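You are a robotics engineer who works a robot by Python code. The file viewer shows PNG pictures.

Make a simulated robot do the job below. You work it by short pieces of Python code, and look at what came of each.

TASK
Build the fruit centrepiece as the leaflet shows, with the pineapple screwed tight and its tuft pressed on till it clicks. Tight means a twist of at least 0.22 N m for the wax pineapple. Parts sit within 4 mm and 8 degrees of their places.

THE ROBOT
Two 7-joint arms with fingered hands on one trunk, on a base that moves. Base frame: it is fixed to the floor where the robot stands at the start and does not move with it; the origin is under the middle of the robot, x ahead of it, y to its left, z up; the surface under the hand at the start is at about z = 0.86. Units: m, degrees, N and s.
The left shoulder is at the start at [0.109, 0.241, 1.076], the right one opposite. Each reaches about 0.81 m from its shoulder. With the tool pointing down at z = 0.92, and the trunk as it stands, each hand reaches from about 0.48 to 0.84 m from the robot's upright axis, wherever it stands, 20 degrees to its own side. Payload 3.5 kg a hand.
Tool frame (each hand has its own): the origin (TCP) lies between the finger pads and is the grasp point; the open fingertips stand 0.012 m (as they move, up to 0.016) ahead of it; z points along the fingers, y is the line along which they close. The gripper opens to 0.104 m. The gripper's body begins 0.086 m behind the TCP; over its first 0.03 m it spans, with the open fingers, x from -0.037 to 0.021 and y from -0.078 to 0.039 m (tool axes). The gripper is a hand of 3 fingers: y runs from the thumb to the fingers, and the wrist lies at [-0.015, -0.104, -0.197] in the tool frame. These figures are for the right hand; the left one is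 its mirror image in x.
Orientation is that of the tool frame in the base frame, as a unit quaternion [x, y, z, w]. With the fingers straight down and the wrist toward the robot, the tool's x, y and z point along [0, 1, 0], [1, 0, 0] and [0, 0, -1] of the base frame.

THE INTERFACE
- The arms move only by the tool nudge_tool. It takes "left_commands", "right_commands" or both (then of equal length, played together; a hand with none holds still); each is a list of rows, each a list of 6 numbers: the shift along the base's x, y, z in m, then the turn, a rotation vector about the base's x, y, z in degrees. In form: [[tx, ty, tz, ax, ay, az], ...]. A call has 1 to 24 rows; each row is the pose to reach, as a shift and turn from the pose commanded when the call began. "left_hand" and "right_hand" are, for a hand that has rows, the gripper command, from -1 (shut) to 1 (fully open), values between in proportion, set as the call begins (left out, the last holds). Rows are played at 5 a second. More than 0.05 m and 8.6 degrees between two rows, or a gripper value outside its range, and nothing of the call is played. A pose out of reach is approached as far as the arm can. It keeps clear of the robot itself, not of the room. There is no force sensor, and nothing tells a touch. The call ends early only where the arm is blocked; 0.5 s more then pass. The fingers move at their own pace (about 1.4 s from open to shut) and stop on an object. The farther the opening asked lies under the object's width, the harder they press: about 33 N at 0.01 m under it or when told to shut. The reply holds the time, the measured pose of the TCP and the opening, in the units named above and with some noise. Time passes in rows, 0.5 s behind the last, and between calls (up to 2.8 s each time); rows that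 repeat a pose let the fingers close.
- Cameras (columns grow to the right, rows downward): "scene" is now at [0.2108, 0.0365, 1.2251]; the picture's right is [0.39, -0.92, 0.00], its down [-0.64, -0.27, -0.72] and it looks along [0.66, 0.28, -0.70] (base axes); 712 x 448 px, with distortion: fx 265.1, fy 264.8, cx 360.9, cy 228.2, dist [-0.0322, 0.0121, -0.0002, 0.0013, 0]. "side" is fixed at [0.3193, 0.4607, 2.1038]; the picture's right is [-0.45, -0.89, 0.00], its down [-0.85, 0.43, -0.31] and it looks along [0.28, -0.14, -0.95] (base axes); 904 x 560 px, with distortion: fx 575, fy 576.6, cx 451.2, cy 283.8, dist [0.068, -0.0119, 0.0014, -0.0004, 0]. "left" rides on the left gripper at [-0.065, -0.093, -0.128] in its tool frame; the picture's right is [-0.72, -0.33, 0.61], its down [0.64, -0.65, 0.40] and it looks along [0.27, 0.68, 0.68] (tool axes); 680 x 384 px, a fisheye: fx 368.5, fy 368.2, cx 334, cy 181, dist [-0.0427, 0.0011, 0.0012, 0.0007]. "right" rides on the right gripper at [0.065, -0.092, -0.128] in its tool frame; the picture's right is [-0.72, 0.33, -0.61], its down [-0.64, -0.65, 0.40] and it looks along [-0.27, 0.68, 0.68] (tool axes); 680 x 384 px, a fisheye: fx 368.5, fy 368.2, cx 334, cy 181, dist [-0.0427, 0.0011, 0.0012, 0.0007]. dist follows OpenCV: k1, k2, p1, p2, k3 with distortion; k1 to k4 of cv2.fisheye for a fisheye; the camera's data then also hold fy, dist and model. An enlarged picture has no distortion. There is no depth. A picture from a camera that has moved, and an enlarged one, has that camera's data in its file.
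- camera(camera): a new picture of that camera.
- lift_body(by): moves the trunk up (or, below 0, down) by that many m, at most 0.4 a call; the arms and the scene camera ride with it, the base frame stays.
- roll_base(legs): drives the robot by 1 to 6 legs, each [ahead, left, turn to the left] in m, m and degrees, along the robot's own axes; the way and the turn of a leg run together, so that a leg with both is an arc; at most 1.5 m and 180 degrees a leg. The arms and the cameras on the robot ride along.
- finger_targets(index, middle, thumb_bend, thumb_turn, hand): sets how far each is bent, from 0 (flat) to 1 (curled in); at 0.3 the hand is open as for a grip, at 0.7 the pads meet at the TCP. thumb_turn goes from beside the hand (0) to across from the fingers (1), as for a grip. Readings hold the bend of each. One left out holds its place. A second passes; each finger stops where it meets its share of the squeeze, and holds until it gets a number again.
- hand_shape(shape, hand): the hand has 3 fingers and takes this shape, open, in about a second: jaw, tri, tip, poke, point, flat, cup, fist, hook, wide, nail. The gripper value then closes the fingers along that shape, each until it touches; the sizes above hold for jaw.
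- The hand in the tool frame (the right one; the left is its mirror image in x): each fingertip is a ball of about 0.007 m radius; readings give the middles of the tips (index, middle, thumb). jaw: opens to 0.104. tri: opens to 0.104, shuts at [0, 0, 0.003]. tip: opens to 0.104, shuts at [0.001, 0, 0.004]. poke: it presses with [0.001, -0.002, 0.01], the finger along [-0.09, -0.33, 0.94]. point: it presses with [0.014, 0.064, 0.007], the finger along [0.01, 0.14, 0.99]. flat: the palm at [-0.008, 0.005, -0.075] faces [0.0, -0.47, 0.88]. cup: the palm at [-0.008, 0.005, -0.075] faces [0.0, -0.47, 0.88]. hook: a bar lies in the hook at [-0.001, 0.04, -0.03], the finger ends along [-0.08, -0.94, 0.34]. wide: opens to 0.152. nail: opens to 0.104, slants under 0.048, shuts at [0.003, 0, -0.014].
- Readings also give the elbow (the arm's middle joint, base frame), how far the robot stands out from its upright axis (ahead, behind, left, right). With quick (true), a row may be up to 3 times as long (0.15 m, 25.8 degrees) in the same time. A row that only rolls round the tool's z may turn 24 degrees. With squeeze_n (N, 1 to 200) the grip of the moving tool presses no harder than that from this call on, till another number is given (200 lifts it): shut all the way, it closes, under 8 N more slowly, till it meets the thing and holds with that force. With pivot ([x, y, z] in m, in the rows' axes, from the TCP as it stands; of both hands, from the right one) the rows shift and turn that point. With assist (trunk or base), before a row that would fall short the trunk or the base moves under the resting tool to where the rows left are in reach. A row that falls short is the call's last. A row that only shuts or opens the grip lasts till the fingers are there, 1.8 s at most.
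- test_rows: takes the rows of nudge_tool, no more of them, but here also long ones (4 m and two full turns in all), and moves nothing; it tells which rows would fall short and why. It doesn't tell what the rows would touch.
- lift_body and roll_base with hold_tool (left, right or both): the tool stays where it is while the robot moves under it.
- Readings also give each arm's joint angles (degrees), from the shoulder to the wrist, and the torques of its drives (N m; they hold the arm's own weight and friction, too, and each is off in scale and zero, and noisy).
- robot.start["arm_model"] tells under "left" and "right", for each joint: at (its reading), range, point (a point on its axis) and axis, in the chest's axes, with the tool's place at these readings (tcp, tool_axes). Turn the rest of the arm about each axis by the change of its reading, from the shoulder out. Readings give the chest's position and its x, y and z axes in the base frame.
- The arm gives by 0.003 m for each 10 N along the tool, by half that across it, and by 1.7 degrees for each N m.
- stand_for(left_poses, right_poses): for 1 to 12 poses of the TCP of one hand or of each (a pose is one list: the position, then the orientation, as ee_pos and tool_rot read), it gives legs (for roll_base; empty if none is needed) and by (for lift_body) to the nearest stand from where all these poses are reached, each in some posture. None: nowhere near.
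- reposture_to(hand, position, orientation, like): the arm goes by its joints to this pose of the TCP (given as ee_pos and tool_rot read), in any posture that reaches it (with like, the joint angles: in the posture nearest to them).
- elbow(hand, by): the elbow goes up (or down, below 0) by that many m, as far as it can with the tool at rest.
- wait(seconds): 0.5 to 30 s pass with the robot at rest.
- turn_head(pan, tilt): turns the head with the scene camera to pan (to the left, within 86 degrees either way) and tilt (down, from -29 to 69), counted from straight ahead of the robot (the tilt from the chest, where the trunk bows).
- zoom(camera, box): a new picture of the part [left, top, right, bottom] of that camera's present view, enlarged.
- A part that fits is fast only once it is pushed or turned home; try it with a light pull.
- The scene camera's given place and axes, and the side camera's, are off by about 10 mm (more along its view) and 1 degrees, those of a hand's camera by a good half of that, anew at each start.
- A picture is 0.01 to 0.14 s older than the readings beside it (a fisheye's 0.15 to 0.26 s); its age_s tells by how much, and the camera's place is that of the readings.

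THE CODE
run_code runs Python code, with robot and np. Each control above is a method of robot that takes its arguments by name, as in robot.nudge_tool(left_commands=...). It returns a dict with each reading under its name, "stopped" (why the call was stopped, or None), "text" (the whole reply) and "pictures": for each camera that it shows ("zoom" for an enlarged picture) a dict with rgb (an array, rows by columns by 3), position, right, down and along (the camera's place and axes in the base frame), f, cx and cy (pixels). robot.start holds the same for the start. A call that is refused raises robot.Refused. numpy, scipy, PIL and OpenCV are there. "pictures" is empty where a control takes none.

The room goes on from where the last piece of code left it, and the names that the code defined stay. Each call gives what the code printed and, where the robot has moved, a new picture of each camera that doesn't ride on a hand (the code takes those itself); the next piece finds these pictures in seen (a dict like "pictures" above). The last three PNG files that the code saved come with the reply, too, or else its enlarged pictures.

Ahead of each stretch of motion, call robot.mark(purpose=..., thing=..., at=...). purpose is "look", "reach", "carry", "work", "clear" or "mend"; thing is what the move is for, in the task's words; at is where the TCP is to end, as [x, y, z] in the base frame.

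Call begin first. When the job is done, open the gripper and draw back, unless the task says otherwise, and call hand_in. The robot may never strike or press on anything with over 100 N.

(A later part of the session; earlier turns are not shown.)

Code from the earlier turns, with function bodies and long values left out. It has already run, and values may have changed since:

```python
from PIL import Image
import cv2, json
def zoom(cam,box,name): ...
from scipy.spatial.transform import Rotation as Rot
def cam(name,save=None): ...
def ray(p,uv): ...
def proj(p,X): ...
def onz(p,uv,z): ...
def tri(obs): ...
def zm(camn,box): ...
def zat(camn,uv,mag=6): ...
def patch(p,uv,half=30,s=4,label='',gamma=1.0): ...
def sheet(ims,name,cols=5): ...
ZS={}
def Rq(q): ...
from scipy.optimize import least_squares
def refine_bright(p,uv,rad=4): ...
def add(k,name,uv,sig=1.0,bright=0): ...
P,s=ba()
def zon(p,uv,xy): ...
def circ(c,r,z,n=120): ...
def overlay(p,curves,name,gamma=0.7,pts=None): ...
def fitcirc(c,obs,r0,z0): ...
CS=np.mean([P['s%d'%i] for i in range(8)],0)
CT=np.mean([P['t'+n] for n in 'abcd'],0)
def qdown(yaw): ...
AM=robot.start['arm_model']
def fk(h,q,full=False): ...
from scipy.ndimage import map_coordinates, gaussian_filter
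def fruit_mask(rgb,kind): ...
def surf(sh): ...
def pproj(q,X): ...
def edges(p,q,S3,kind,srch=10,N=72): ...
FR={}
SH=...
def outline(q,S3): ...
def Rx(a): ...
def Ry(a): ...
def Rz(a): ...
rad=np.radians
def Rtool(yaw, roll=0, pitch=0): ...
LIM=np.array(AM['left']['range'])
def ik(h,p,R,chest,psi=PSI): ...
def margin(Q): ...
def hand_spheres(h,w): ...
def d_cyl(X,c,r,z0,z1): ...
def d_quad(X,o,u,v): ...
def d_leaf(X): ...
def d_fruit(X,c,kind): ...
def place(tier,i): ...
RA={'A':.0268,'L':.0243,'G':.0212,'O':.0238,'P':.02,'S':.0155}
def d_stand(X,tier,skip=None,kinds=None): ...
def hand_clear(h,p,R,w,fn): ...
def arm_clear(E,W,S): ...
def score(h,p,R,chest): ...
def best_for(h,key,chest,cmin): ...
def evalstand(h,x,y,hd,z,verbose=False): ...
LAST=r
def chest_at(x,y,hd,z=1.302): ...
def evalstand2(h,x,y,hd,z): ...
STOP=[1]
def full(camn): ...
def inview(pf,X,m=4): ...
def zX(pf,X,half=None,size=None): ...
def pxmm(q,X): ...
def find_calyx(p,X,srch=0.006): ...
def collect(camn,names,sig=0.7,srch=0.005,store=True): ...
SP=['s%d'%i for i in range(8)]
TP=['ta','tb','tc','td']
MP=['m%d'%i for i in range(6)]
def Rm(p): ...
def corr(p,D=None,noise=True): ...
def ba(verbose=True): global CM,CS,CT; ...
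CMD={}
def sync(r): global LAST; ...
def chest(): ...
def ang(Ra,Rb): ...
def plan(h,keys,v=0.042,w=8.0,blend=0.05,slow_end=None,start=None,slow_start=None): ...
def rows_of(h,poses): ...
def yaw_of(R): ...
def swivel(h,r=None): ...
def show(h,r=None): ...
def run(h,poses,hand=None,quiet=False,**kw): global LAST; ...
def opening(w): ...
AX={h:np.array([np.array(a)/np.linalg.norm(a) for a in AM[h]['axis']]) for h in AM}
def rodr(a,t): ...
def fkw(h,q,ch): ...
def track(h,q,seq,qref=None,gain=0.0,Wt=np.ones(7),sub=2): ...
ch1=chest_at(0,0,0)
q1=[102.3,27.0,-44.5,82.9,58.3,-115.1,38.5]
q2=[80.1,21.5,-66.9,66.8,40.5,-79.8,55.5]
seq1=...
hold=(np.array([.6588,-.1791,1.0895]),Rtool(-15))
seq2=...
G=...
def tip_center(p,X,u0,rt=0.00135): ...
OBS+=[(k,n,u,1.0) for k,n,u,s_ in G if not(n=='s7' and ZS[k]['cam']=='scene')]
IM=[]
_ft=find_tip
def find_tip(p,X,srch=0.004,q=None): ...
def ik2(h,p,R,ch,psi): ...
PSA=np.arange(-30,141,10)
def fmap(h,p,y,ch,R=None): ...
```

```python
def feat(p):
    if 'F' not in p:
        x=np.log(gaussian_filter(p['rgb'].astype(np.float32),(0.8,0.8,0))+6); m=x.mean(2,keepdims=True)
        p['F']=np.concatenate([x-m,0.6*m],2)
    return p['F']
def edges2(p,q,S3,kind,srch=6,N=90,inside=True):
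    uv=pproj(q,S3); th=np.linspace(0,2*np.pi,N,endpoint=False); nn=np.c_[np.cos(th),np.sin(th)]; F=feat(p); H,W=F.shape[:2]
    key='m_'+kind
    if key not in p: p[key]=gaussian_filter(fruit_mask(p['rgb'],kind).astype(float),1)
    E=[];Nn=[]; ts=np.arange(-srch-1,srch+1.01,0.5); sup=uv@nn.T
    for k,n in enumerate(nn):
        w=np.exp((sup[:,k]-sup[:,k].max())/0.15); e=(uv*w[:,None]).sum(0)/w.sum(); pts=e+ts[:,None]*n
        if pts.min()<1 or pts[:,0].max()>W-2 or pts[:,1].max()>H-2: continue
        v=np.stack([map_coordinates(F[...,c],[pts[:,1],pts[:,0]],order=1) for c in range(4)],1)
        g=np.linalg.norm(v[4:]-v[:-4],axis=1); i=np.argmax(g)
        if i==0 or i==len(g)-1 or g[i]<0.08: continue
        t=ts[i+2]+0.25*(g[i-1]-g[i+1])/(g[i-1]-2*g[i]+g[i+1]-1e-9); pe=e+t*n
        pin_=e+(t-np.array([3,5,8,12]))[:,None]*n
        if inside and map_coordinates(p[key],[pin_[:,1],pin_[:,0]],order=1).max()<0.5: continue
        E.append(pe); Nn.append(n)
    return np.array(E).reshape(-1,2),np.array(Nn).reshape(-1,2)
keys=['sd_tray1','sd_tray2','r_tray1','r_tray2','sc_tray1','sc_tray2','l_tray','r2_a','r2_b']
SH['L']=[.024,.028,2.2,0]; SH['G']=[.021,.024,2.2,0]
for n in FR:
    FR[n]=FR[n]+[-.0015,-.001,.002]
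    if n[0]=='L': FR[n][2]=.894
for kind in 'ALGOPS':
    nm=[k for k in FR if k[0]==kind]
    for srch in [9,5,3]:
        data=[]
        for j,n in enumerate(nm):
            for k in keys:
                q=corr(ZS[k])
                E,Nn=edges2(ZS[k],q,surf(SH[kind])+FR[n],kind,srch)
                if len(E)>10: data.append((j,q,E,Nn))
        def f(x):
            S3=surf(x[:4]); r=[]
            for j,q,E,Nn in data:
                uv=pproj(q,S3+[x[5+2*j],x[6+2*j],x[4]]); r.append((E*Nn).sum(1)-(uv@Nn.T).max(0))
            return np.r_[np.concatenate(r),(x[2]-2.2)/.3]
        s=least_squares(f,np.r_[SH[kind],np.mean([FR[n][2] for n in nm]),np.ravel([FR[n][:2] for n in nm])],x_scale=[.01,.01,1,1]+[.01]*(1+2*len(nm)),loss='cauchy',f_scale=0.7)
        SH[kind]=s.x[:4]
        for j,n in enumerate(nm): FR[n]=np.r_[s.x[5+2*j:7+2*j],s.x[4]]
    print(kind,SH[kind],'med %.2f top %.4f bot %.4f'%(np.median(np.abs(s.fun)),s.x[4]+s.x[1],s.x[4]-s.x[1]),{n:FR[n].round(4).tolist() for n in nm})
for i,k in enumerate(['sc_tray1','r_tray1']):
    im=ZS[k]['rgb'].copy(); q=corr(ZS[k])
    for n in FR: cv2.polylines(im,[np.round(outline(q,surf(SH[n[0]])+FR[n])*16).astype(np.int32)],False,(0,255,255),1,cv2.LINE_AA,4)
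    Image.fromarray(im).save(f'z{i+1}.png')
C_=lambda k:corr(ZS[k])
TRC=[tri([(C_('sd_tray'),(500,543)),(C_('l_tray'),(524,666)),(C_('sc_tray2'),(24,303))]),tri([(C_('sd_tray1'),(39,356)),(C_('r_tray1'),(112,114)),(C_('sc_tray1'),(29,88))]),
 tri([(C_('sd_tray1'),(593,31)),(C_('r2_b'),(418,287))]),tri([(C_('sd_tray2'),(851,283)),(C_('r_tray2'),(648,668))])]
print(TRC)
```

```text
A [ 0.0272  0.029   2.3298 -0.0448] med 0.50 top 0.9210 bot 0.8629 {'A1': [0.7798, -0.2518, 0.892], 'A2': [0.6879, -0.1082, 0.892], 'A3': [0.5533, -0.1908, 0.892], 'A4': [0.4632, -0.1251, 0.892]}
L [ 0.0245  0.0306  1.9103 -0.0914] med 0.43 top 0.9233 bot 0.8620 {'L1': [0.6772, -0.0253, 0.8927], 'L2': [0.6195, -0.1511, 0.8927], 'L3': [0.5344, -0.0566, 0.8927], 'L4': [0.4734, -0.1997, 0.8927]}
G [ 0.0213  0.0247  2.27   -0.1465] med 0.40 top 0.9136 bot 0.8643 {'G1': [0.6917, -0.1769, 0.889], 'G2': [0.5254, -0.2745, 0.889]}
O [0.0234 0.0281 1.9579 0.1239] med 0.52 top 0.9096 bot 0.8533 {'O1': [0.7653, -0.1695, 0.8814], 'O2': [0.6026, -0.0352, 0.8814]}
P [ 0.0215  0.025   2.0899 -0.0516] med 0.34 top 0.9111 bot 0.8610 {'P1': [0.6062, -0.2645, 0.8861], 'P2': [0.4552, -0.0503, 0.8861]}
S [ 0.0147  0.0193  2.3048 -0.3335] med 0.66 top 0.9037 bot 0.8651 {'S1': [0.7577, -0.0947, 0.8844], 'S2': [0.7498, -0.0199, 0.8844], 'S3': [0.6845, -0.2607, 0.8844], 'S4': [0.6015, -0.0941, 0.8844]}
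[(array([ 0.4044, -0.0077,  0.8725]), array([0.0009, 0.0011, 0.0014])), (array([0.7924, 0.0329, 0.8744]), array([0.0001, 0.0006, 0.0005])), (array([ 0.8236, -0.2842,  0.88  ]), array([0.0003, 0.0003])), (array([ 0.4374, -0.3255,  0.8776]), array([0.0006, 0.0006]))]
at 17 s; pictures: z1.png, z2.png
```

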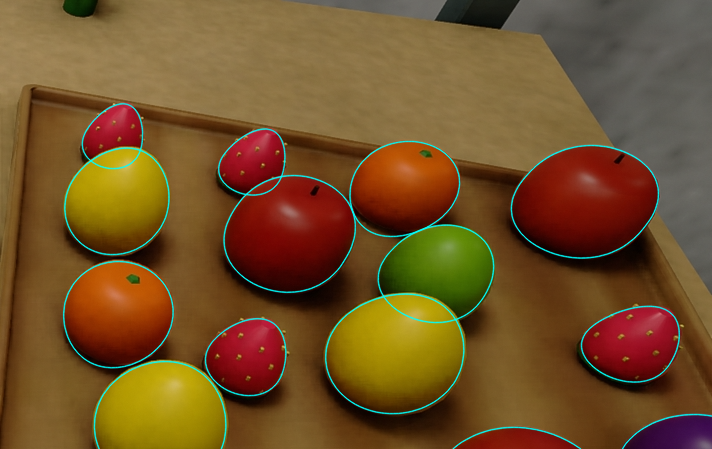

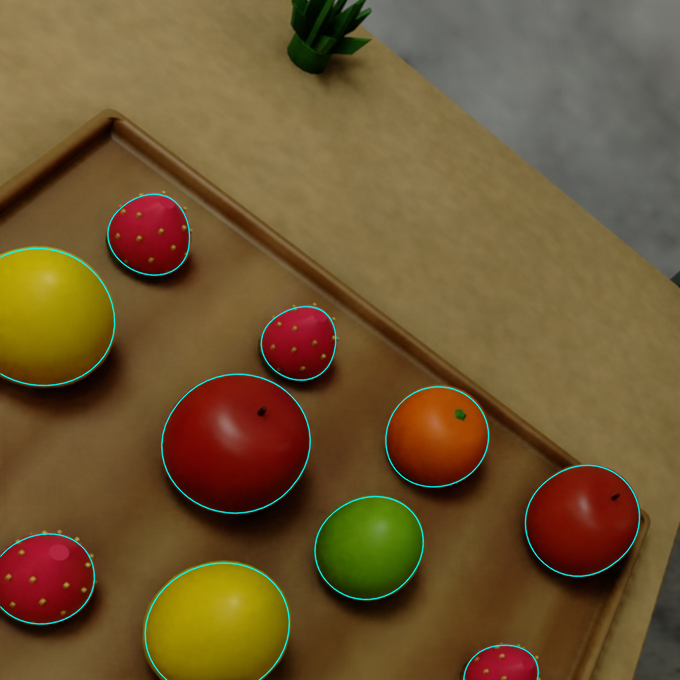

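```python
TUFT=np.array([.9345,.0165,.86])
TRAY=dict(FR); PLACED={}; TIERS=[0]
def d_world(X,skip=None):
    d=np.minimum(d_cyl(X,CS,.009,.9,1.095),d_cyl(X,CS,.03,.9,.977)); d=np.minimum(d,d_cyl(X,CS,.135,.86,.911))
    if TIERS[0]>=1: d=np.minimum(d,np.minimum(d_cyl(X,CS,.092,.977,.9855),d_cyl(X,CS,.0245,.98,1.037)))
    if TIERS[0]>=2: d=np.minimum(d,np.minimum(d_cyl(X,CS,.056,1.037,1.045),d_cyl(X,CS,.015,1.04,1.085)))
    elif skip!='top': d=np.minimum(d,np.minimum(d_cyl(X,CT,.056,.86,.882),d_cyl(X,CT,.015,.86,.909)))
    for n,c in list(TRAY.items())+list(PLACED.items()):
        if n!=skip: d=np.minimum(d,d_fruit(X,c,n[0]))
    return np.minimum(d,X[:,2]-.865)
def psi_of(pts):
    S,E,W=pts[1],pts[3],pts[5]; n=(W-S)/np.linalg.norm(W-S); e=E-S-((E-S)@n)*n; dn=np.array([0,0,-1.])+n[2]*n; dn/=np.linalg.norm(dn)
    return np.degrees(np.arctan2(e@np.cross(n,dn),e@dn))
def sim(h,poses,w=.035,skip=None,held=None,q0=None,ch=None,gain=0.0,pr=True,start=None):
    ch=ch or chest(); q0=LAST[h+'_joint angles'] if q0 is None else q0
    o=track(h,q0,[(x,ch) for x in poses],np.array(AM[h]['at']),gain); S=hand_spheres(h,w); hc=lc=ac=fc=9; sg=-1 if h=='right' else 1
    for (p,R),(q,pts,e) in zip(poses,o):
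        X=p+S[:,:3]@R.T; hc=min(hc,(d_world(X,skip)-S[:,3]).min()); lc=min(lc,(d_leaf(X)-S[:,3]).min()); ac=min(ac,arm_clear(pts[3],pts[5],pts[1]))
    Q=np.array([x[0] for x in o]); mg=np.minimum(Q-LIM[:,0],LIM[:,1]-Q); ps=np.array([sg*psi_of(x[1]) for x in o])
    res=dict(q=Q[-1],hand=hc,leaf=lc,arm=ac,margin=mg.min(),err=max(x[2] for x in o),psi=ps,dq=np.abs(np.diff(np.r_[[q0],Q],axis=0)).max(),L=np.linalg.norm(o[-1][1][5]-o[-1][1][1]))
    if pr: print('n',len(poses),'hand %.3f leaf %.3f arm %.3f margin %.0f(j%d) err %.3f dq %.0f psi %.0f..%.0f end %.0f L %.3f'%(hc,lc,ac,mg.min(),np.argmin(mg.min(0))+1,res['err'],res['dq'],ps.min(),ps.max(),ps[-1],res['L']),Q[-1].round(0))
    return res
up=lambda z:np.array([0,0,z])
GZ={'A':.8945,'L':.8945,'G':.890,'O':.889,'P':.889,'S':.8825}   # TCP height at the pick
FLOOR=.8645
def pickpose(n,yaw): 
    R=Rtool(yaw); return np.r_[FR[n][:2],GZ[n[0]]]+R@[.0015,0,0],R
def placepose(t,i,kind,yaw):
    R=Rtool(yaw); return place(t,i)[0]+up(GZ[kind]-FLOOR)+R@[.0015,0,0],R
def cycle(n,y0,t,i,y1,start,q0,ch,gain=0,pr=True):
    p,R=pickpose(n,y0); pp,Rp=placepose(t,i,n[0],y1)
    a=plan('right',[(p+up(.11),R),(p,R)],start=start); r1=sim('right',a,.038,n,q0=q0,ch=ch,gain=gain,pr=pr)
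    b=plan('right',[(p+up(.12),R),(np.r_[pp[:2],max(pp[2]+.09,1.03)],Rp),(pp,Rp)],start=(p,R)); r2=sim('right',b,RA[n[0]],n,q0=r1['q'],ch=ch,gain=gain,pr=pr)
    return (pp+up(.09),Rp),sim('right',plan('right',[(pp+up(.09),Rp)],start=(pp,Rp)),q0=r2['q'],ch=ch,pr=False)['q'],r1,r2
ch=chest()
for g in [0,.04]:
  for n,y0,i,y1 in [('A1',-10,2,30),('A1',-10,2,60),('A1',-10,0,80),('A2',20,2,60)]:
    print(g,n,y0,i,y1); s_,q_,_,_=cycle(n,y0,0,i,y1,CMD['right'],None,ch,g)
    cycle('A4',45,0,0,80,s_,q_,ch,g)
```

```text
0 A1 -10 2 30
n 10 hand 0.017 leaf 0.212 arm 0.174 margin 2(j3) err 0.000 dq 14 psi 121..140 end 140 L 0.531 [  95.  101. -145.   60.  125.   -8.   -1.]
n 23 hand 0.018 leaf 0.158 arm 0.049 margin 12(j3) err 0.000 dq 16 psi 75..140 end 76 L 0.478 [ 56.  48. -63.  81.  38. -59.  52.]
n 19 hand 0.017 leaf 0.007 arm 0.072 margin 1(j4) err 0.002 dq 56 psi 75..164 end 160 L 0.353 [  68.  132. -144.  117.   54.   19.    3.]
n 21 hand 0.018 leaf 0.010 arm 0.058 margin -1(j4) err 0.016 dq 69 psi 140..165 end 142 L 0.424 [-67. 145.  24.  98.  11.  -6. 103.]
0 A1 -10 2 60
n 10 hand 0.017 leaf 0.212 arm 0.174 margin 2(j3) err 0.000 dq 14 psi 121..140 end 140 L 0.531 [  95.  101. -145.   60.  125.   -8.   -1.]
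n 23 hand 0.018 leaf 0.154 arm 0.058 margin 13(j3) err 0.000 dq 16 psi 76..140 end 77 L 0.498 [ 57.  50. -61.  74.  66. -46.   5.]
n 19 hand 0.017 leaf 0.017 arm 0.088 margin 1(j2) err 0.000 dq 9 psi 76..153 end 150 L 0.353 [  75.  139. -143.  117.   22.   13.   31.]
n 21 hand 0.018 leaf 0.010 arm 0.058 margin -1(j4) err 0.016 dq 62 psi 140..159 end 143 L 0.424 [-67. 145.  24.  98.  11.  -6. 103.]
0 A1 -10 0 80
n 10 hand 0.017 leaf 0.212 arm 0.174 margin 2(j3) err 0.000 dq 14 psi 121..140 end 140 L 0.531 [  95.  101. -145.   60.  125.   -8.   -1.]
n 25 hand 0.018 leaf 0.051 arm 0.059 margin 12(j3) err 0.000 dq 16 psi 77..140 end 79 L 0.427 [ 54.  52. -66.  97.  61. -48.   8.]
n 19 hand 0.017 leaf 0.006 arm 0.054 margin -1(j4) err 0.010 dq 104 psi -177..179 end -172 L 0.353 [  41.  114. -137.  117.   83.   42.  -15.]
n 21 hand 0.018 leaf 0.010 arm 0.058 margin -1(j4) err 0.016 dq 69 psi -177..180 end 142 L 0.424 [-67. 145.  24.  98.  11.  -6. 103.]
0 A2 20 2 60
n 10 hand 0.003 leaf 0.166 arm 0.186 margin 8(j2) err 0.000 dq 17 psi 121..138 end 128 L 0.424 [  87.  115. -130.   98.   51.   -9.   42.]
n 19 hand 0.016 leaf 0.104 arm 0.065 margin 22(j3) err 0.000 dq 16 psi 79..135 end 81 L 0.498 [ 60.  51. -67.  74.  68. -44.   6.]
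n 19 hand 0.017 leaf 0.017 arm 0.092 margin 2(j2) err 0.000 dq 9 psi 79..155 end 152 L 0.353 [  74.  138. -143.  117.   29.   14.   24.]
n 21 hand 0.018 leaf 0.010 arm 0.058 margin -1(j4) err 0.016 dq 52 psi 140..155 end 143 L 0.424 [-67. 145.  24.  98.  11.  -6. 103.]
0.04 A1 -10 2 30
n 10 hand 0.017 leaf 0.212 arm 0.174 margin 3(j3) err 0.000 dq 23 psi 118..142 end 142 L 0.531 [  92.  100. -144.   60.  131.   -8.   -6.]
n 23 hand 0.018 leaf 0.158 arm 0.071 margin 14(j3) err 0.000 dq 15 psi 86..141 end 87 L 0.478 [ 67.  50. -80.  81.  43. -54.  59.]
n 19 hand 0.017 leaf 0.007 arm 0.072 margin 1(j2) err 0.000 dq 10 psi 85..154 end 151 L 0.353 [  75.  138. -143.  117.   26.   13.   27.]
n 21 hand 0.018 leaf 0.010 arm 0.058 margin -1(j4) err 0.016 dq 53 psi 138..155 end 144 L 0.424 [-66. 146.  23.  98.   1.  -6. 113.]
0.04 A1 -10 2 60
n 10 hand 0.017 leaf 0.212 arm 0.174 margin 3(j3) err 0.000 dq 23 psi 118..142 end 142 L 0.531 [  92.  100. -144.   60.  131.   -8.   -6.]
n 23 hand 0.018 leaf 0.154 arm 0.076 margin 14(j3) err 0.000 dq 16 psi 87..141 end 89 L 0.498 [ 67.  52. -78.  74.  72. -39.   8.]
n 19 hand 0.017 leaf 0.017 arm 0.092 margin 3(j3) err 0.000 dq 11 psi 86..163 end 157 L 0.353 [  70.  134. -144.  117.   47.   17.    9.]
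n 21 hand 0.018 leaf 0.010 arm 0.058 margin -1(j4) err 0.016 dq 62 psi 138..161 end 144 L 0.424 [-66. 146.  23.  98.   1.  -6. 113.]
0.04 A1 -10 0 80
n 10 hand 0.017 leaf 0.212 arm 0.174 margin 3(j3) err 0.000 dq 23 psi 118..142 end 142 L 0.531 [  92.  100. -144.   60.  131.   -8.   -6.]
n 25 hand 0.018 leaf 0.051 arm 0.079 margin 14(j3) err 0.000 dq 16 psi 89..141 end 90 L 0.427 [ 68.  54. -85.  97.  64. -40.  14.]
n 19 hand 0.017 leaf 0.006 arm 0.054 margin -1(j4) err 0.022 dq 90 psi 87..179 end 172 L 0.353 [  58.  124. -143.  117.   71.   28.   -9.]
n 21 hand 0.018 leaf 0.010 arm 0.058 margin -1(j4) err 0.016 dq 71 psi 138..171 end 144 L 0.424 [-66. 146.  23.  98.   1.  -6. 113.]
0.04 A2 20 2 60
n 10 hand 0.003 leaf 0.166 arm 0.186 margin 8(j2) err 0.000 dq 13 psi 119..125 end 124 L 0.424 [  91.  116. -132.   98.   57.  -11.   33.]
n 19 hand 0.016 leaf 0.104 arm 0.083 margin 20(j3) err 0.000 dq 12 psi 92..126 end 94 L 0.498 [ 72.  53. -87.  74.  75. -36.  10.]
n 19 hand 0.017 leaf 0.017 arm 0.092 margin 3(j3) err 0.000 dq 14 psi 90..168 end 161 L 0.353 [  67.  131. -144.  117.   56.   20.    2.]
n 21 hand 0.018 leaf 0.010 arm 0.058 margin -1(j4) err 0.016 dq 66 psi 138..164 end 144 L 0.424 [-66. 146.  23.  98.   1.  -6. 113.]
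at 17 s; pictures: none, as the robot has not moved
```

```python
def like(h,p,R,psi,ch=None):
    return ik(h,p,R,ch or chest(),rad(np.array([float(psi)])))[0][0]
def jsim(h,q0,q1,ch=None,w=.04,skip=None):
    ch=ch or chest(); S=hand_spheres(h,w); hc=lc=ac=9; T=[]
    for u in np.linspace(0,1,25):
        q=np.array(q0)*(1-u)+np.array(q1)*u; p,R,pts,J=fkw(h,q,ch); X=p+S[:,:3]@R.T; T.append(np.r_[p,np.degrees(np.arccos(-R[2,2]))])
        hc=min(hc,(d_world(X,skip)-S[:,3]).min()); lc=min(lc,(d_leaf(X)-S[:,3]).min()); ac=min(ac,arm_clear(pts[3],pts[5],pts[1]))
    print('joint path hand %.3f leaf %.3f arm %.3f'%(hc,lc,ac)); return np.array(T)
for y in [-20,0]:
  for psi in [45,60,75]:
    p,R=pickpose('A1',y); q=like('right',p+up(.09),R,psi); print(y,psi,q.round(0)); T=jsim('right',LAST['right_joint angles'],q,skip='A1'); print(T[::6].round(2).tolist())
    r1=sim('right',plan('right',[(p,R)],start=(p+up(.09),R)),.038,'A1',q0=q)
    r2=sim('right',plan('right',[(p+up(.12),R),(np.array([.78,.05,1.05]),Rtool(60))],start=(p,R)),.027,'A1',q0=r1['q'])
```

```text
-20 45 [-26.  49.  64.  76.  40. -67.  14.]
joint path hand 0.085 leaf 0.207 arm 0.141
[[0.66, -0.18, 1.09, 0.28], [0.81, -0.03, 1.17, 18.98], [0.87, 0.09, 1.18, 21.8], [0.9, 0.01, 1.12, 15.29], [0.78, -0.25, 0.98, 0.24]]
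n 5 hand 0.017 leaf 0.304 arm 0.142 margin 41(j1) err 0.000 dq 4 psi 49..50 end 50 L 0.522 [-20.  45.  55.  64.  38. -53.  11.]
n 16 hand 0.030 leaf 0.207 arm 0.144 margin 38(j1) err 0.000 dq 6 psi 49..64 end 64 L 0.464 [-13.  67.  33.  86.  87. -71. -33.]
-20 60 [-39.  53.  62.  76.  48. -60.  21.]
joint path hand 0.078 leaf 0.207 arm 0.149
[[0.66, -0.18, 1.09, 0.28], [0.8, -0.03, 1.15, 16.4], [0.86, 0.09, 1.13, 15.56], [0.88, 0.02, 1.07, 9.46], [0.78, -0.25, 0.98, 0.24]]
n 5 hand 0.017 leaf 0.304 arm 0.154 margin 28(j1) err 0.000 dq 4 psi 64..67 end 67 L 0.522 [-30.  51.  48.  64.  46. -47.  19.]
n 16 hand 0.030 leaf 0.207 arm 0.156 margin 24(j1) err 0.000 dq 7 psi 64..79 end 79 L 0.464 [-31.  75.  39.  86.  97. -61. -34.]
-20 75 [-52.  57.  61.  76.  56. -53.  28.]
joint path hand 0.068 leaf 0.207 arm 0.156
[[0.66, -0.18, 1.09, 0.28], [0.79, -0.04, 1.14, 14.34], [0.84, 0.09, 1.09, 10.04], [0.85, 0.03, 1.03, 4.91], [0.78, -0.25, 0.98, 0.24]]
n 5 hand 0.017 leaf 0.304 arm 0.165 margin 15(j1) err 0.000 dq 6 psi 80..85 end 85 L 0.522 [-41.  57.  41.  64.  55. -39.  29.]
n 16 hand 0.030 leaf 0.207 arm 0.167 margin 9(j1) err 0.000 dq 8 psi 78..88 end 88 L 0.464 [-49.  79.  51.  86. 104. -55. -35.]
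0 45 [-27.  51.  68.  68.  57. -65. -15.]
joint path hand 0.082 leaf 0.207 arm 0.144
[[0.66, -0.18, 1.09, 0.28], [0.81, -0.04, 1.17, 19.83], [0.88, 0.08, 1.18, 21.86], [0.9, -0.0, 1.12, 13.84], [0.78, -0.25, 0.98, 0.24]]
n 5 hand 0.017 leaf 0.309 arm 0.142 margin 39(j1) err 0.000 dq 4 psi 49..49 end 49 L 0.542 [-19.  48.  58.  55.  58. -53. -24.]
n 14 hand 0.030 leaf 0.207 arm 0.144 margin 36(j1) err 0.000 dq 7 psi 49..64 end 64 L 0.464 [-13.  67.  33.  86.  87. -71. -33.]
0 60 [-40.  54.  65.  68.  67. -57. -10.]
joint path hand 0.082 leaf 0.207 arm 0.151
[[0.66, -0.18, 1.09, 0.28], [0.8, -0.04, 1.15, 17.18], [0.86, 0.08, 1.14, 15.77], [0.88, 0.01, 1.07, 8.07], [0.78, -0.25, 0.98, 0.24]]
n 5 hand 0.017 leaf 0.309 arm 0.152 margin 28(j1) err 0.000 dq 4 psi 64..65 end 65 L 0.542 [-28.  52.  50.  55.  69. -46. -20.]
n 14 hand 0.030 leaf 0.207 arm 0.155 margin 23(j1) err 0.000 dq 7 psi 65..80 end 80 L 0.464 [-32.  76.  40.  86.  98. -61. -34.]
0 75 [-52.  58.  63.  68.  77. -49.  -7.]
joint path hand 0.072 leaf 0.207 arm 0.156
[[0.66, -0.18, 1.09, 0.28], [0.8, -0.04, 1.14, 15.01], [0.84, 0.08, 1.1, 10.37], [0.85, 0.02, 1.03, 3.21], [0.78, -0.25, 0.98, 0.24]]
n 5 hand 0.017 leaf 0.309 arm 0.161 margin 15(j1) err 0.000 dq 6 psi 80..82 end 81 L 0.542 [-37.  57.  43.  55.  82. -38. -17.]
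n 14 hand 0.030 leaf 0.207 arm 0.165 margin 8(j1) err 0.000 dq 9 psi 79..88 end 88 L 0.464 [-51.  80.  52.  86. 105. -55. -35.]
at 17 s; pictures: none, as the robot has not moved
```

```python
for n in ['A1','A2']:
  for y in [-45,-30,-15,0,20,40]:
    p,R=pickpose(n,y); a=plan('right',[(p+up(.09),R),(p,R)]); print(n,y,end=' '); sim('right',a,.038,n); print('    ',robot.test_rows(right_commands=rows_of('right',a))['text'].split('\n')[0][:200])
```

```text
A1 -45 n 10 hand 0.017 leaf 0.212 arm 0.171 margin 9(j2) err 0.000 dq 10 psi 120..142 end 142 L 0.516 [  65.   95. -117.   67.   60.  -29.   99.]
     every row is in reach
A1 -30 n 10 hand 0.017 leaf 0.211 arm 0.173 margin 9(j2) err 0.000 dq 10 psi 121..145 end 145 L 0.517 [  67.   97. -122.   66.   60.  -16.   87.]
     every row is in reach
A1 -15 n 10 hand 0.017 leaf 0.211 arm 0.174 margin 8(j2) err 0.000 dq 10 psi 121..148 end 148 L 0.526 [  73.   97. -131.   62.  109.   -5.   26.]
     every row is in reach
A1 0 n 10 hand 0.017 leaf 0.212 arm 0.176 margin 7(j3) err 0.016 dq 23 psi 122..129 end 129 L 0.528 [ 101.  107. -140.   62.  130.  -16.  -23.]
     every row is in reach
A1 20 n 10 hand 0.017 leaf 0.213 arm 0.151 margin 1(j3) err 0.000 dq 32 psi 83..126 end 83 L 0.571 [ 153.  116. -146.   35.  110.  -48.  -61.]
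     every row is in reach
A1 40 n 12 hand 0.017 leaf 0.214 arm 0.171 margin 8(j3) err 0.053 dq 30 psi 103..127 end 106 L 0.554 [ 123.  113. -139.   47.  136.  -52.  -79.]
     right hand would fall short: row 9, 10, 11, 12 (row 9: joint 1, 3 at its end (1 is at the shoulder); short by 0.01 m and 0.0 degrees; the last pose is in reach with the trunk moved by -0.1 m; with ass
A2 -45 n 10 hand 0.008 leaf 0.139 arm 0.143 margin 8(j2) err 0.000 dq 13 psi 116..129 end 129 L 0.389 [  69.  100. -114.  108.   33.  -60.  130.]
     every row is in reach
A2 -30 n 9 hand 0.017 leaf 0.147 arm 0.151 margin 8(j2) err 0.000 dq 12 psi 117..130 end 130 L 0.385 [  75.  105. -121.  109.   25.  -50.  120.]
     every row is in reach
A2 -15 n 9 hand 0.008 leaf 0.141 arm 0.169 margin 8(j2) err 0.000 dq 8 psi 118..127 end 127 L 0.389 [  83.  110. -128.  108.   19.  -39.  106.]
     every row is in reach
A2 0 n 9 hand 0.003 leaf 0.143 arm 0.186 margin 8(j2) err 0.000 dq 8 psi 120..123 end 123 L 0.400 [  91.  115. -132.  105.   22.  -27.   84.]
     every row is in reach
A2 20 n 10 hand 0.003 leaf 0.166 arm 0.186 margin 8(j2) err 0.000 dq 17 psi 121..137 end 127 L 0.424 [  87.  115. -130.   98.   52.   -9.   40.]
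     every row is in reach
A2 40 n 12 hand 0.002 leaf 0.190 arm 0.184 margin 8(j2) err 0.000 dq 22 psi 112..132 end 117 L 0.455 [ 102.  118. -135.   89.  123.  -22.  -53.]
     every row is in reach
at 17 s; pictures: scene, side
```

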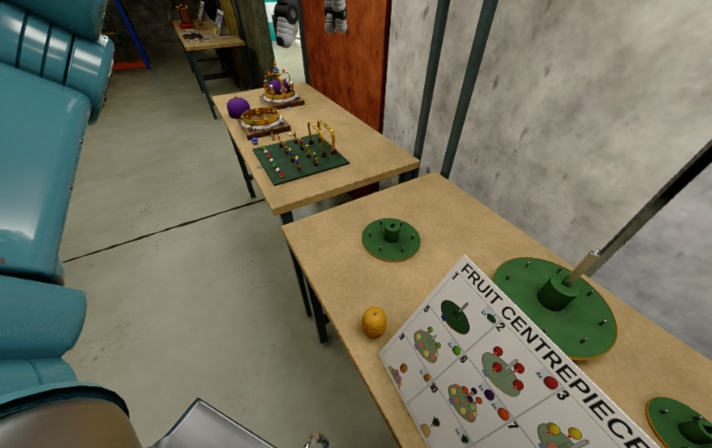

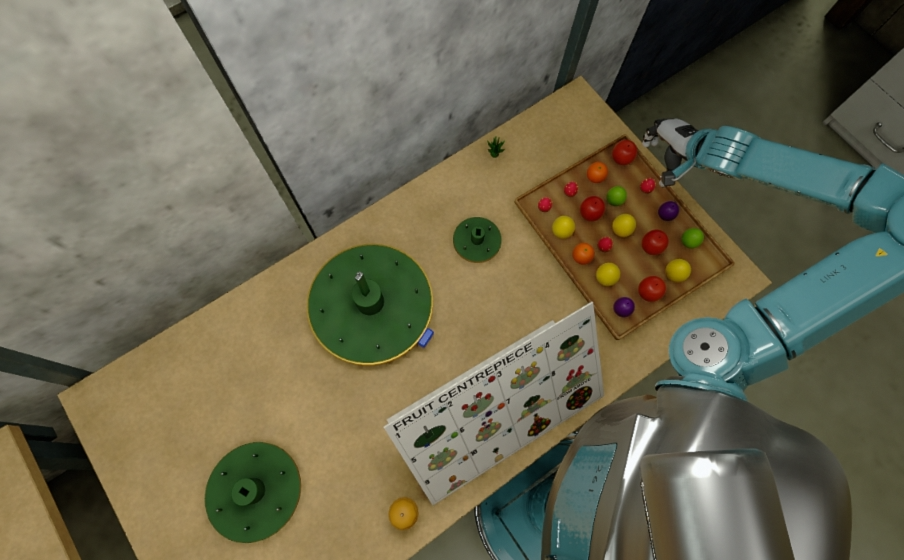

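```python
robot.mark(purpose='look',thing='stand and tray',at=list(map(float,CMD['right'][0])))
r=robot.turn_head(pan=-38,tilt=42); LAST=r; STOP[0]+=1; show('right')
p,R=pickpose('A1',-35)
robot.mark(purpose='reach',thing='red apple',at=p.tolist())
a=plan('right',[(p+up(.11),R),(p+up(.05),R)]); sim('right',a,.038,'A1')
run('right',a)
pf=full('right'); Image.fromarray(pf['rgb']).save('z1.png')
z=zX(pf,FR['A1'],size=.05); ZS['r_A1']=z
im=z['rgb'].copy(); cv2.polylines(im,[np.round(outline(corr(z),surf(SH['A'])+FR['A1'])*16).astype(np.int32)],False,(0,255,255),1,cv2.LINE_AA,4); Image.fromarray(im).save('z2.png')
print(proj(corr(z),P['A1']))
```

```text
t 18.9 right [ 0.6591 -0.1795  1.0899] err mm [ 0.3 -0.4  0.4] deg [-0.07  0.09  0.  ] yaw -14.7 grip 0.0741 q [61.9, 140.6, -88.8, 119.0, 67.3, -35.0, 59.3] sw 117.0 tq [-2.41, 5.98, 4.45, -2.12, -0.32, 0.62, 0.15] 
n 9 hand 0.052 leaf 0.212 arm 0.181 margin 9(j2) err 0.000 dq 10 psi 121..133 end 133 L 0.498 [  65.  104. -108.   74.   62.  -29.   81.]
t 21.2 right [ 0.7797 -0.2508  0.9441] err mm [-0.9 -0.2 -0.4] deg [ 0.05  0.15 -0.08] yaw -35.1 grip 0.0741 q [62.8, 104.1, -106.6, 73.9, 63.5, -28.1, 80.5] sw 131.0 tq [1.46, 7.09, 3.46, -3.12, -0.22, 0.43, 0.04] 
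[479.4454 250.9426]
at 21 s; pictures: scene, side, z1.png, z2.png
```

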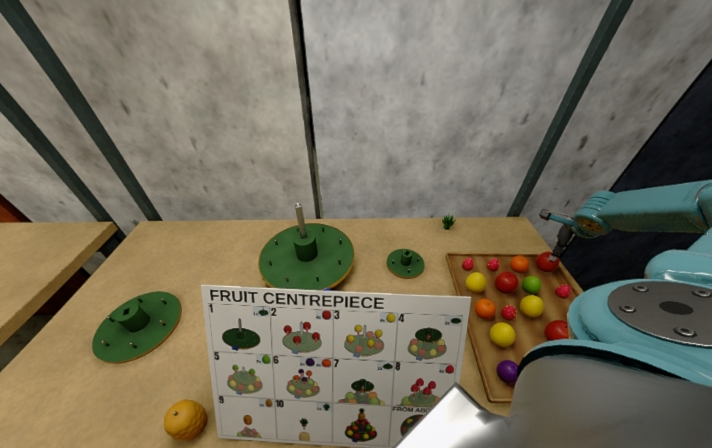

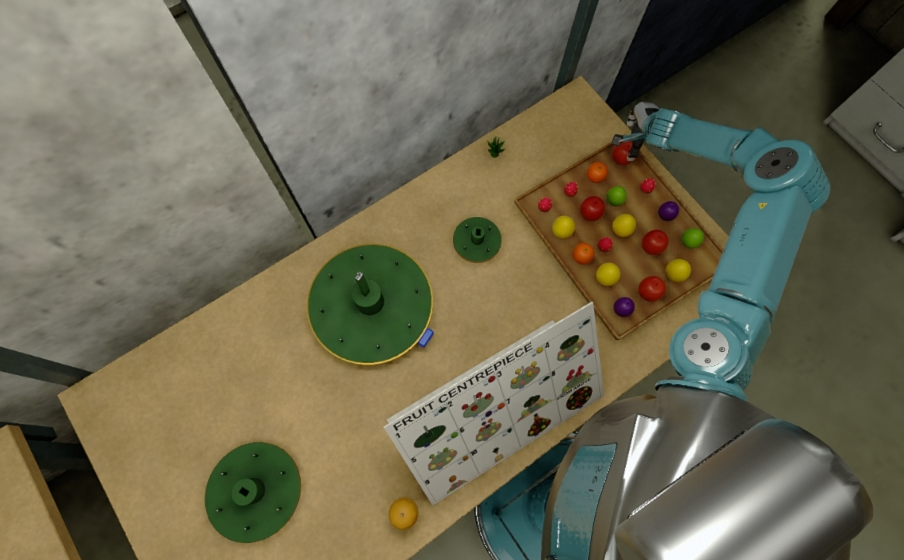

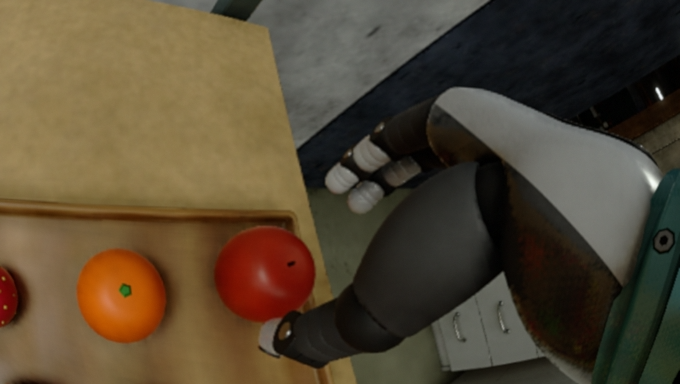

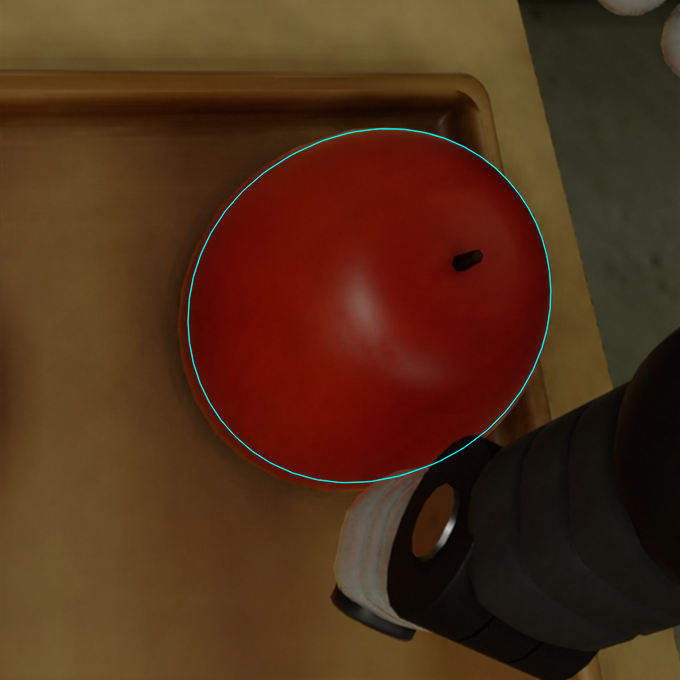

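```python
add('r_A1','A1',(478,256),2.5)
G=[];IM=[]
g,im=collect('right',['O1']); G+=g; IM+=im
g,im=collect('scene',['s1','s2','s3','s5','s6','tb','tc','td']+MP+['pp','O1','O2']); G+=g; IM+=im
sheet(IM,'z1.png',9)
def addG(G,excl=()):
    for k,n,u,s_ in G:
        if n not in excl: OBS.append((k,n,u,max(0.6,0.25*pxmm(corr(ZS[k]),P[n]))))
addG(G); ba()
def refit(kind,keys,srchs=(9,5,3),shape=True):
    nm=[k for k in TRAY if k[0]==kind]
    for srch in srchs:
        data=[]
        for j,n in enumerate(nm):
            for k in keys:
                q=corr(ZS[k])
                if (FR[n]-q['position'])@q['along']<.05: continue
                km=pxmm(q,FR[n]); E,Nn=edges2(ZS[k],q,surf(SH[kind])+FR[n],kind,int(srch*max(1,km/2.5)))
                if len(E)>10: data.append((j,q,E,Nn,1/max(1,km/3)))
        def f(x):
            S3=surf(x[:4]); r=[]
            for j,q,E,Nn,w in data:
                uv=pproj(q,S3+[x[5+2*j],x[6+2*j],x[4]]); r.append(w*((E*Nn).sum(1)-(uv@Nn.T).max(0)))
            return np.r_[np.concatenate(r),(x[2]-2.2)/.3]
        s=least_squares(f,np.r_[SH[kind],np.mean([FR[n][2] for n in nm]),np.ravel([FR[n][:2] for n in nm])],x_scale=[.01,.01,1,1]+[.01]*(1+2*len(nm)),loss='cauchy',f_scale=0.7)
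        SH[kind]=s.x[:4]
        for j,n in enumerate(nm): FR[n]=np.r_[s.x[5+2*j:7+2*j],s.x[4]]; TRAY[n]=FR[n]
    print(kind,SH[kind],'med %.2f top %.4f bot %.4f'%(np.median(np.abs(s.fun)),s.x[4]+s.x[1],s.x[4]-s.x[1]),{n:FR[n].round(4).tolist() for n in nm})
keys.append('r_A1'); refit('A',keys)
```

```text
scene [ -2.2 -11.1 -12.9] [ 0.01  0.07 -0.76] +- [0.9 1.1 1.1]
side [ 1.4 -0.9  2.4] [ 0.11  0.66 -0.29] +- [2.2 2.4 1.6]
left [ 0.2 -3.  15.3] [ 0.05 -0.52 -0.14] +- [1.2 1.1 1.1]
right [ 2.9 -2.   1.2] [-0.19  0.41 -0.53] +- [1.2 1.2 1.1]
('right', 3) [-0.2 -0.  -1. ] [-0.02 -0.08  0.01]
('right', 5) [ 0.1 -0.   0.4] [ 0.01  0.01 -0.  ]
('scene', 0) [ 0.   0.1 -0.3] [-0.03  0.    0.01]
('scene', 1) [ 0.4 -0.  -0.2] [-0.   -0.02  0.  ]
('scene', 3) [-0.6 -0.2  0.5] [0.02 0.01 0.  ]
('scene', 5) [ 0.2  0.  -0.1] [ 0.01  0.01 -0.02]
rms 0.4398924729152076 [('l_tray', 'P1', np.float64(1.2)), ('sd_leaf', 'lfL', np.float64(1.1)), ('scene_3_57', 'pp', np.float64(1.0)), ('l_tray', 'tc1', np.float64(1.0))]
CS [0.7051 0.4449 0.9298] +- [0.0013 0.0011 0.0013] CT [0.747  0.1607 0.8818] CM [0.4655 0.8086 0.8882] {'A1': [0.7803, -0.2511, 0.9231], 'A2': [0.6878, -0.1074, 0.9229], 'A3': [0.5533, -0.19, 0.923], 'A4': [0.4634, -0.1246, 0.9229], 'pp': [0.2935, 0.558, 0.9461]}
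A [ 0.0272  0.0288  2.359  -0.0497] med 0.54 top 0.9211 bot 0.8635 {'A1': [0.78, -0.2508, 0.8923], 'A2': [0.6881, -0.1074, 0.8923], 'A3': [0.5536, -0.1901, 0.8923], 'A4': [0.4635, -0.1245, 0.8923]}
at 21 s; pictures: z1.png
```

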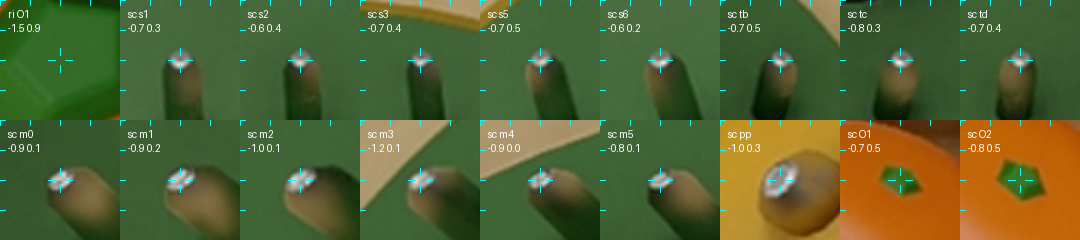

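```python
def adjust(h,gain=0.5):
    # take the believed commanded pose part of the way to the reading (free air only)
    p,R=CMD[h]; CMD[h]=(p+gain*(np.array(LAST[h+'_ee_pos'])-p),R)
adjust('right',0.4)
p,R=pickpose('A1',-35)
run('right',plan('right',[(p,R)],v=.025,slow_end=.005))
run('right',[CMD['right']],hand=-1,squeeze_n=20)
print(LAST['right_fingertips'],LAST['right_bend'])
pf=full('right'); Image.fromarray(pf['rgb']).save('z1.png')
z=zX(pf,FR['A1'],size=.05); ZS['r_A1g']=z
im=z['rgb'].copy(); cv2.polylines(im,[np.round(outline(corr(z),surf(SH['A'])+FR['A1'])*16).astype(np.int32)],False,(0,255,255),1,cv2.LINE_AA,4); Image.fromarray(im).save('z2.png')
print(proj(corr(z),P['A1']))
Image.fromarray(zX(full('scene'),FR['A1'],size=.06)['rgb']).save('z3.png')
```

```text
t 22.6 right [ 0.7809 -0.2492  0.8937] err mm [ 0.1  0.4 -0.8] deg [ 0.05  0.15 -0.08] yaw -35.1 grip 0.0741 q [60.1, 95.9, -115.0, 66.7, 59.7, -20.2, 92.1] sw 142.0 tq [2.08, 7.75, 1.89, -3.29, -0.34, 0.3, 0.14] 
t 24.1 right [ 0.7809 -0.2491  0.8937] err mm [ 0.1  0.5 -0.8] deg [ 0.05  0.15 -0.08] yaw -35.1 grip 0.0484 q [60.1, 95.9, -115.0, 66.8, 59.7, -20.2, 92.1] sw 142.0 tq [2.35, 8.04, 2.1, -3.23, -0.26, 0.29, 0.05] 
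[[0.0055, 0.03, 0.003], [-0.0109, 0.0305, 0.0036], [0.0, -0.0339, 0.0029]] [0.53, 0.53, 0.51, 1.0]
[479.3932 251.6773]
at 24 s; pictures: scene, side, z1.png, z2.png, z3.png
```

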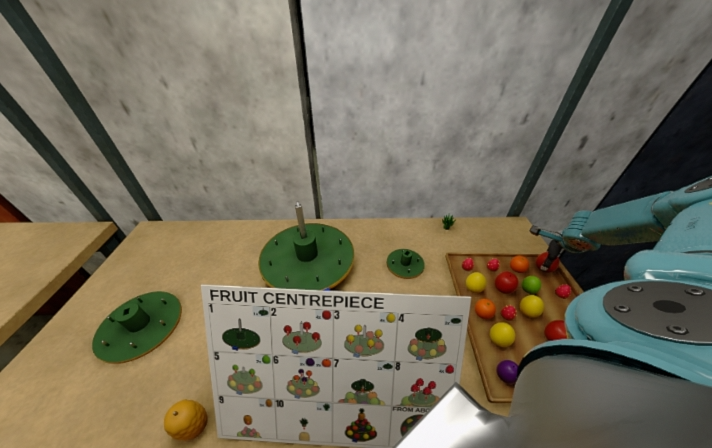

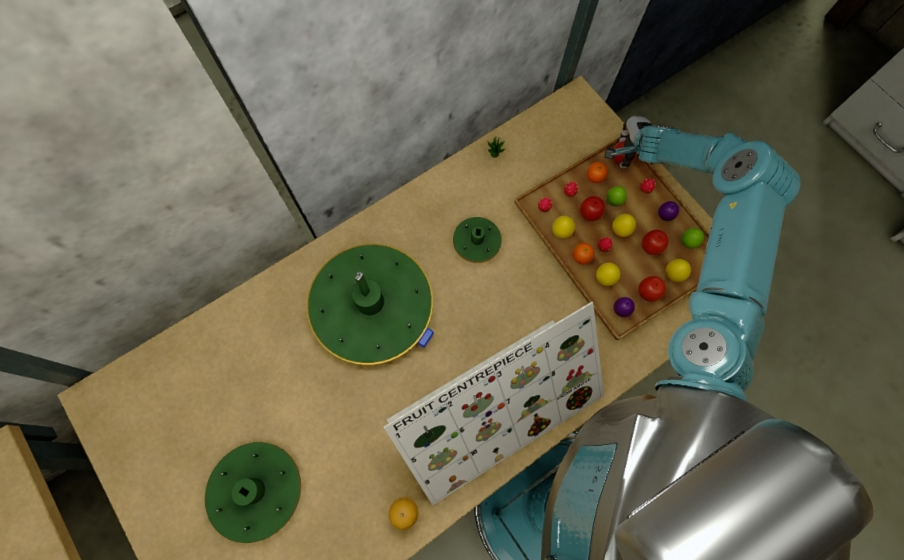

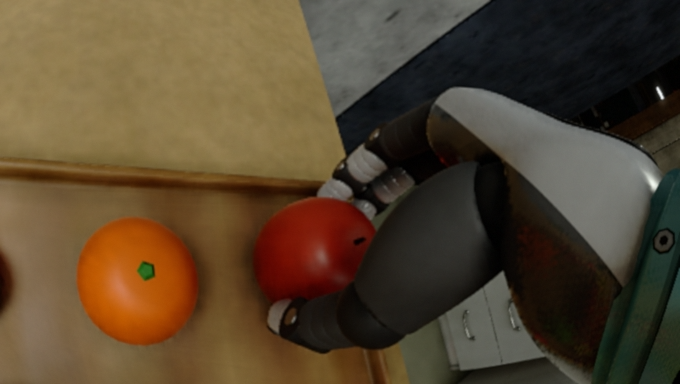

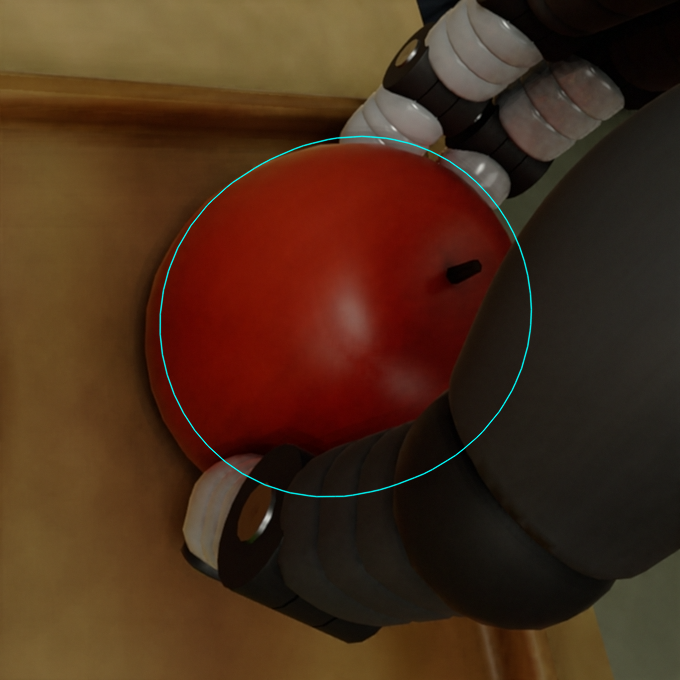

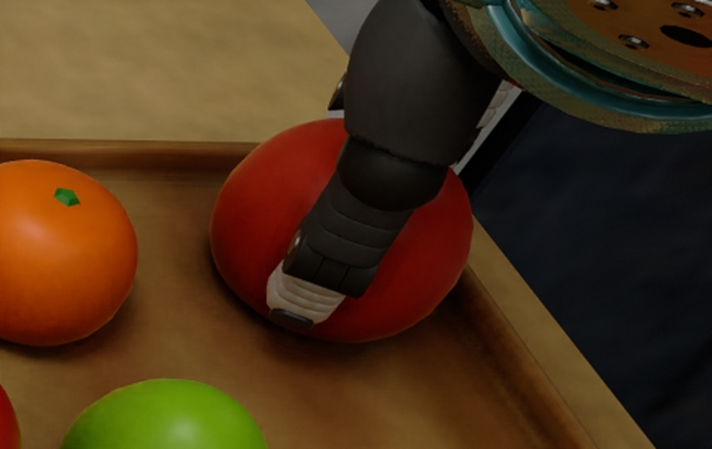

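```python
def place(tier,i):
    a0=np.degrees(np.angle(np.mean([complex(*(P['s%d'%k]-CS)[:2])*np.exp(-1j*rad(45*k)) for k in range(8)])))
    if tier==0: return np.r_[P['s%d'%i][:2],CS[2]-.0185],a0+45*i
    if tier==1: r,a,z=.0662,a0+30+60*i,.9855
    if tier==2: r,a,z=.0382,a0+45+90*i,1.045
    return np.array([CS[0]+r*np.cos(rad(a)),CS[1]+r*np.sin(rad(a)),z]),a
p0,R0=CMD['right']; pp,Rp=placepose(0,2,'A',45); del TRAY['A1']
robot.mark(purpose='carry',thing='red apple',at=pp.tolist())
a=plan('right',[(p0+up(.14),R0),(pp+up(.12),Rp),(pp+up(.038),Rp)],blend=[.08,.07]); sim('right',a,.027)
print(robot.test_rows(right_commands=rows_of('right',a[:24]))['text'].split('\n')[0])
run('right',a); print(LAST['right_fingertips'])
pf=full('right'); Image.fromarray(pf['rgb']).save('z1.png')
Image.fromarray(zX(full('side'),pp+up(.02),size=.06)['rgb']).save('z2.png')
Image.fromarray(zX(full('scene'),pp+up(.02),size=.06)['rgb']).save('z3.png')
```

```text
n 24 hand 0.030 leaf 0.157 arm 0.082 margin 33(j2) err 0.000 dq 7 psi 82..142 end 85 L 0.473 [ 68.  54. -74.  83.  55. -51.  36.]
every row is in reach
t 29.3 right [0.7561 0.3579 0.979 ] err mm [-0.4 -0.4 -0.3] deg [ 0.26  0.02 -0.03] yaw 45.0 grip 0.0434 q [69.2, 54.3, -76.7, 83.0, 55.8, -49.6, 36.3] sw 86.0 tq [13.88, 3.35, 5.44, 0.88, -0.37, 0.78, 0.11] 
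[[0.0062, 0.0285, 0.0042], [-0.0112, 0.0295, 0.0037], [-0.0003, -0.0315, 0.0032]]
at 29 s; pictures: scene, side, z1.png, z2.png, z3.png
```

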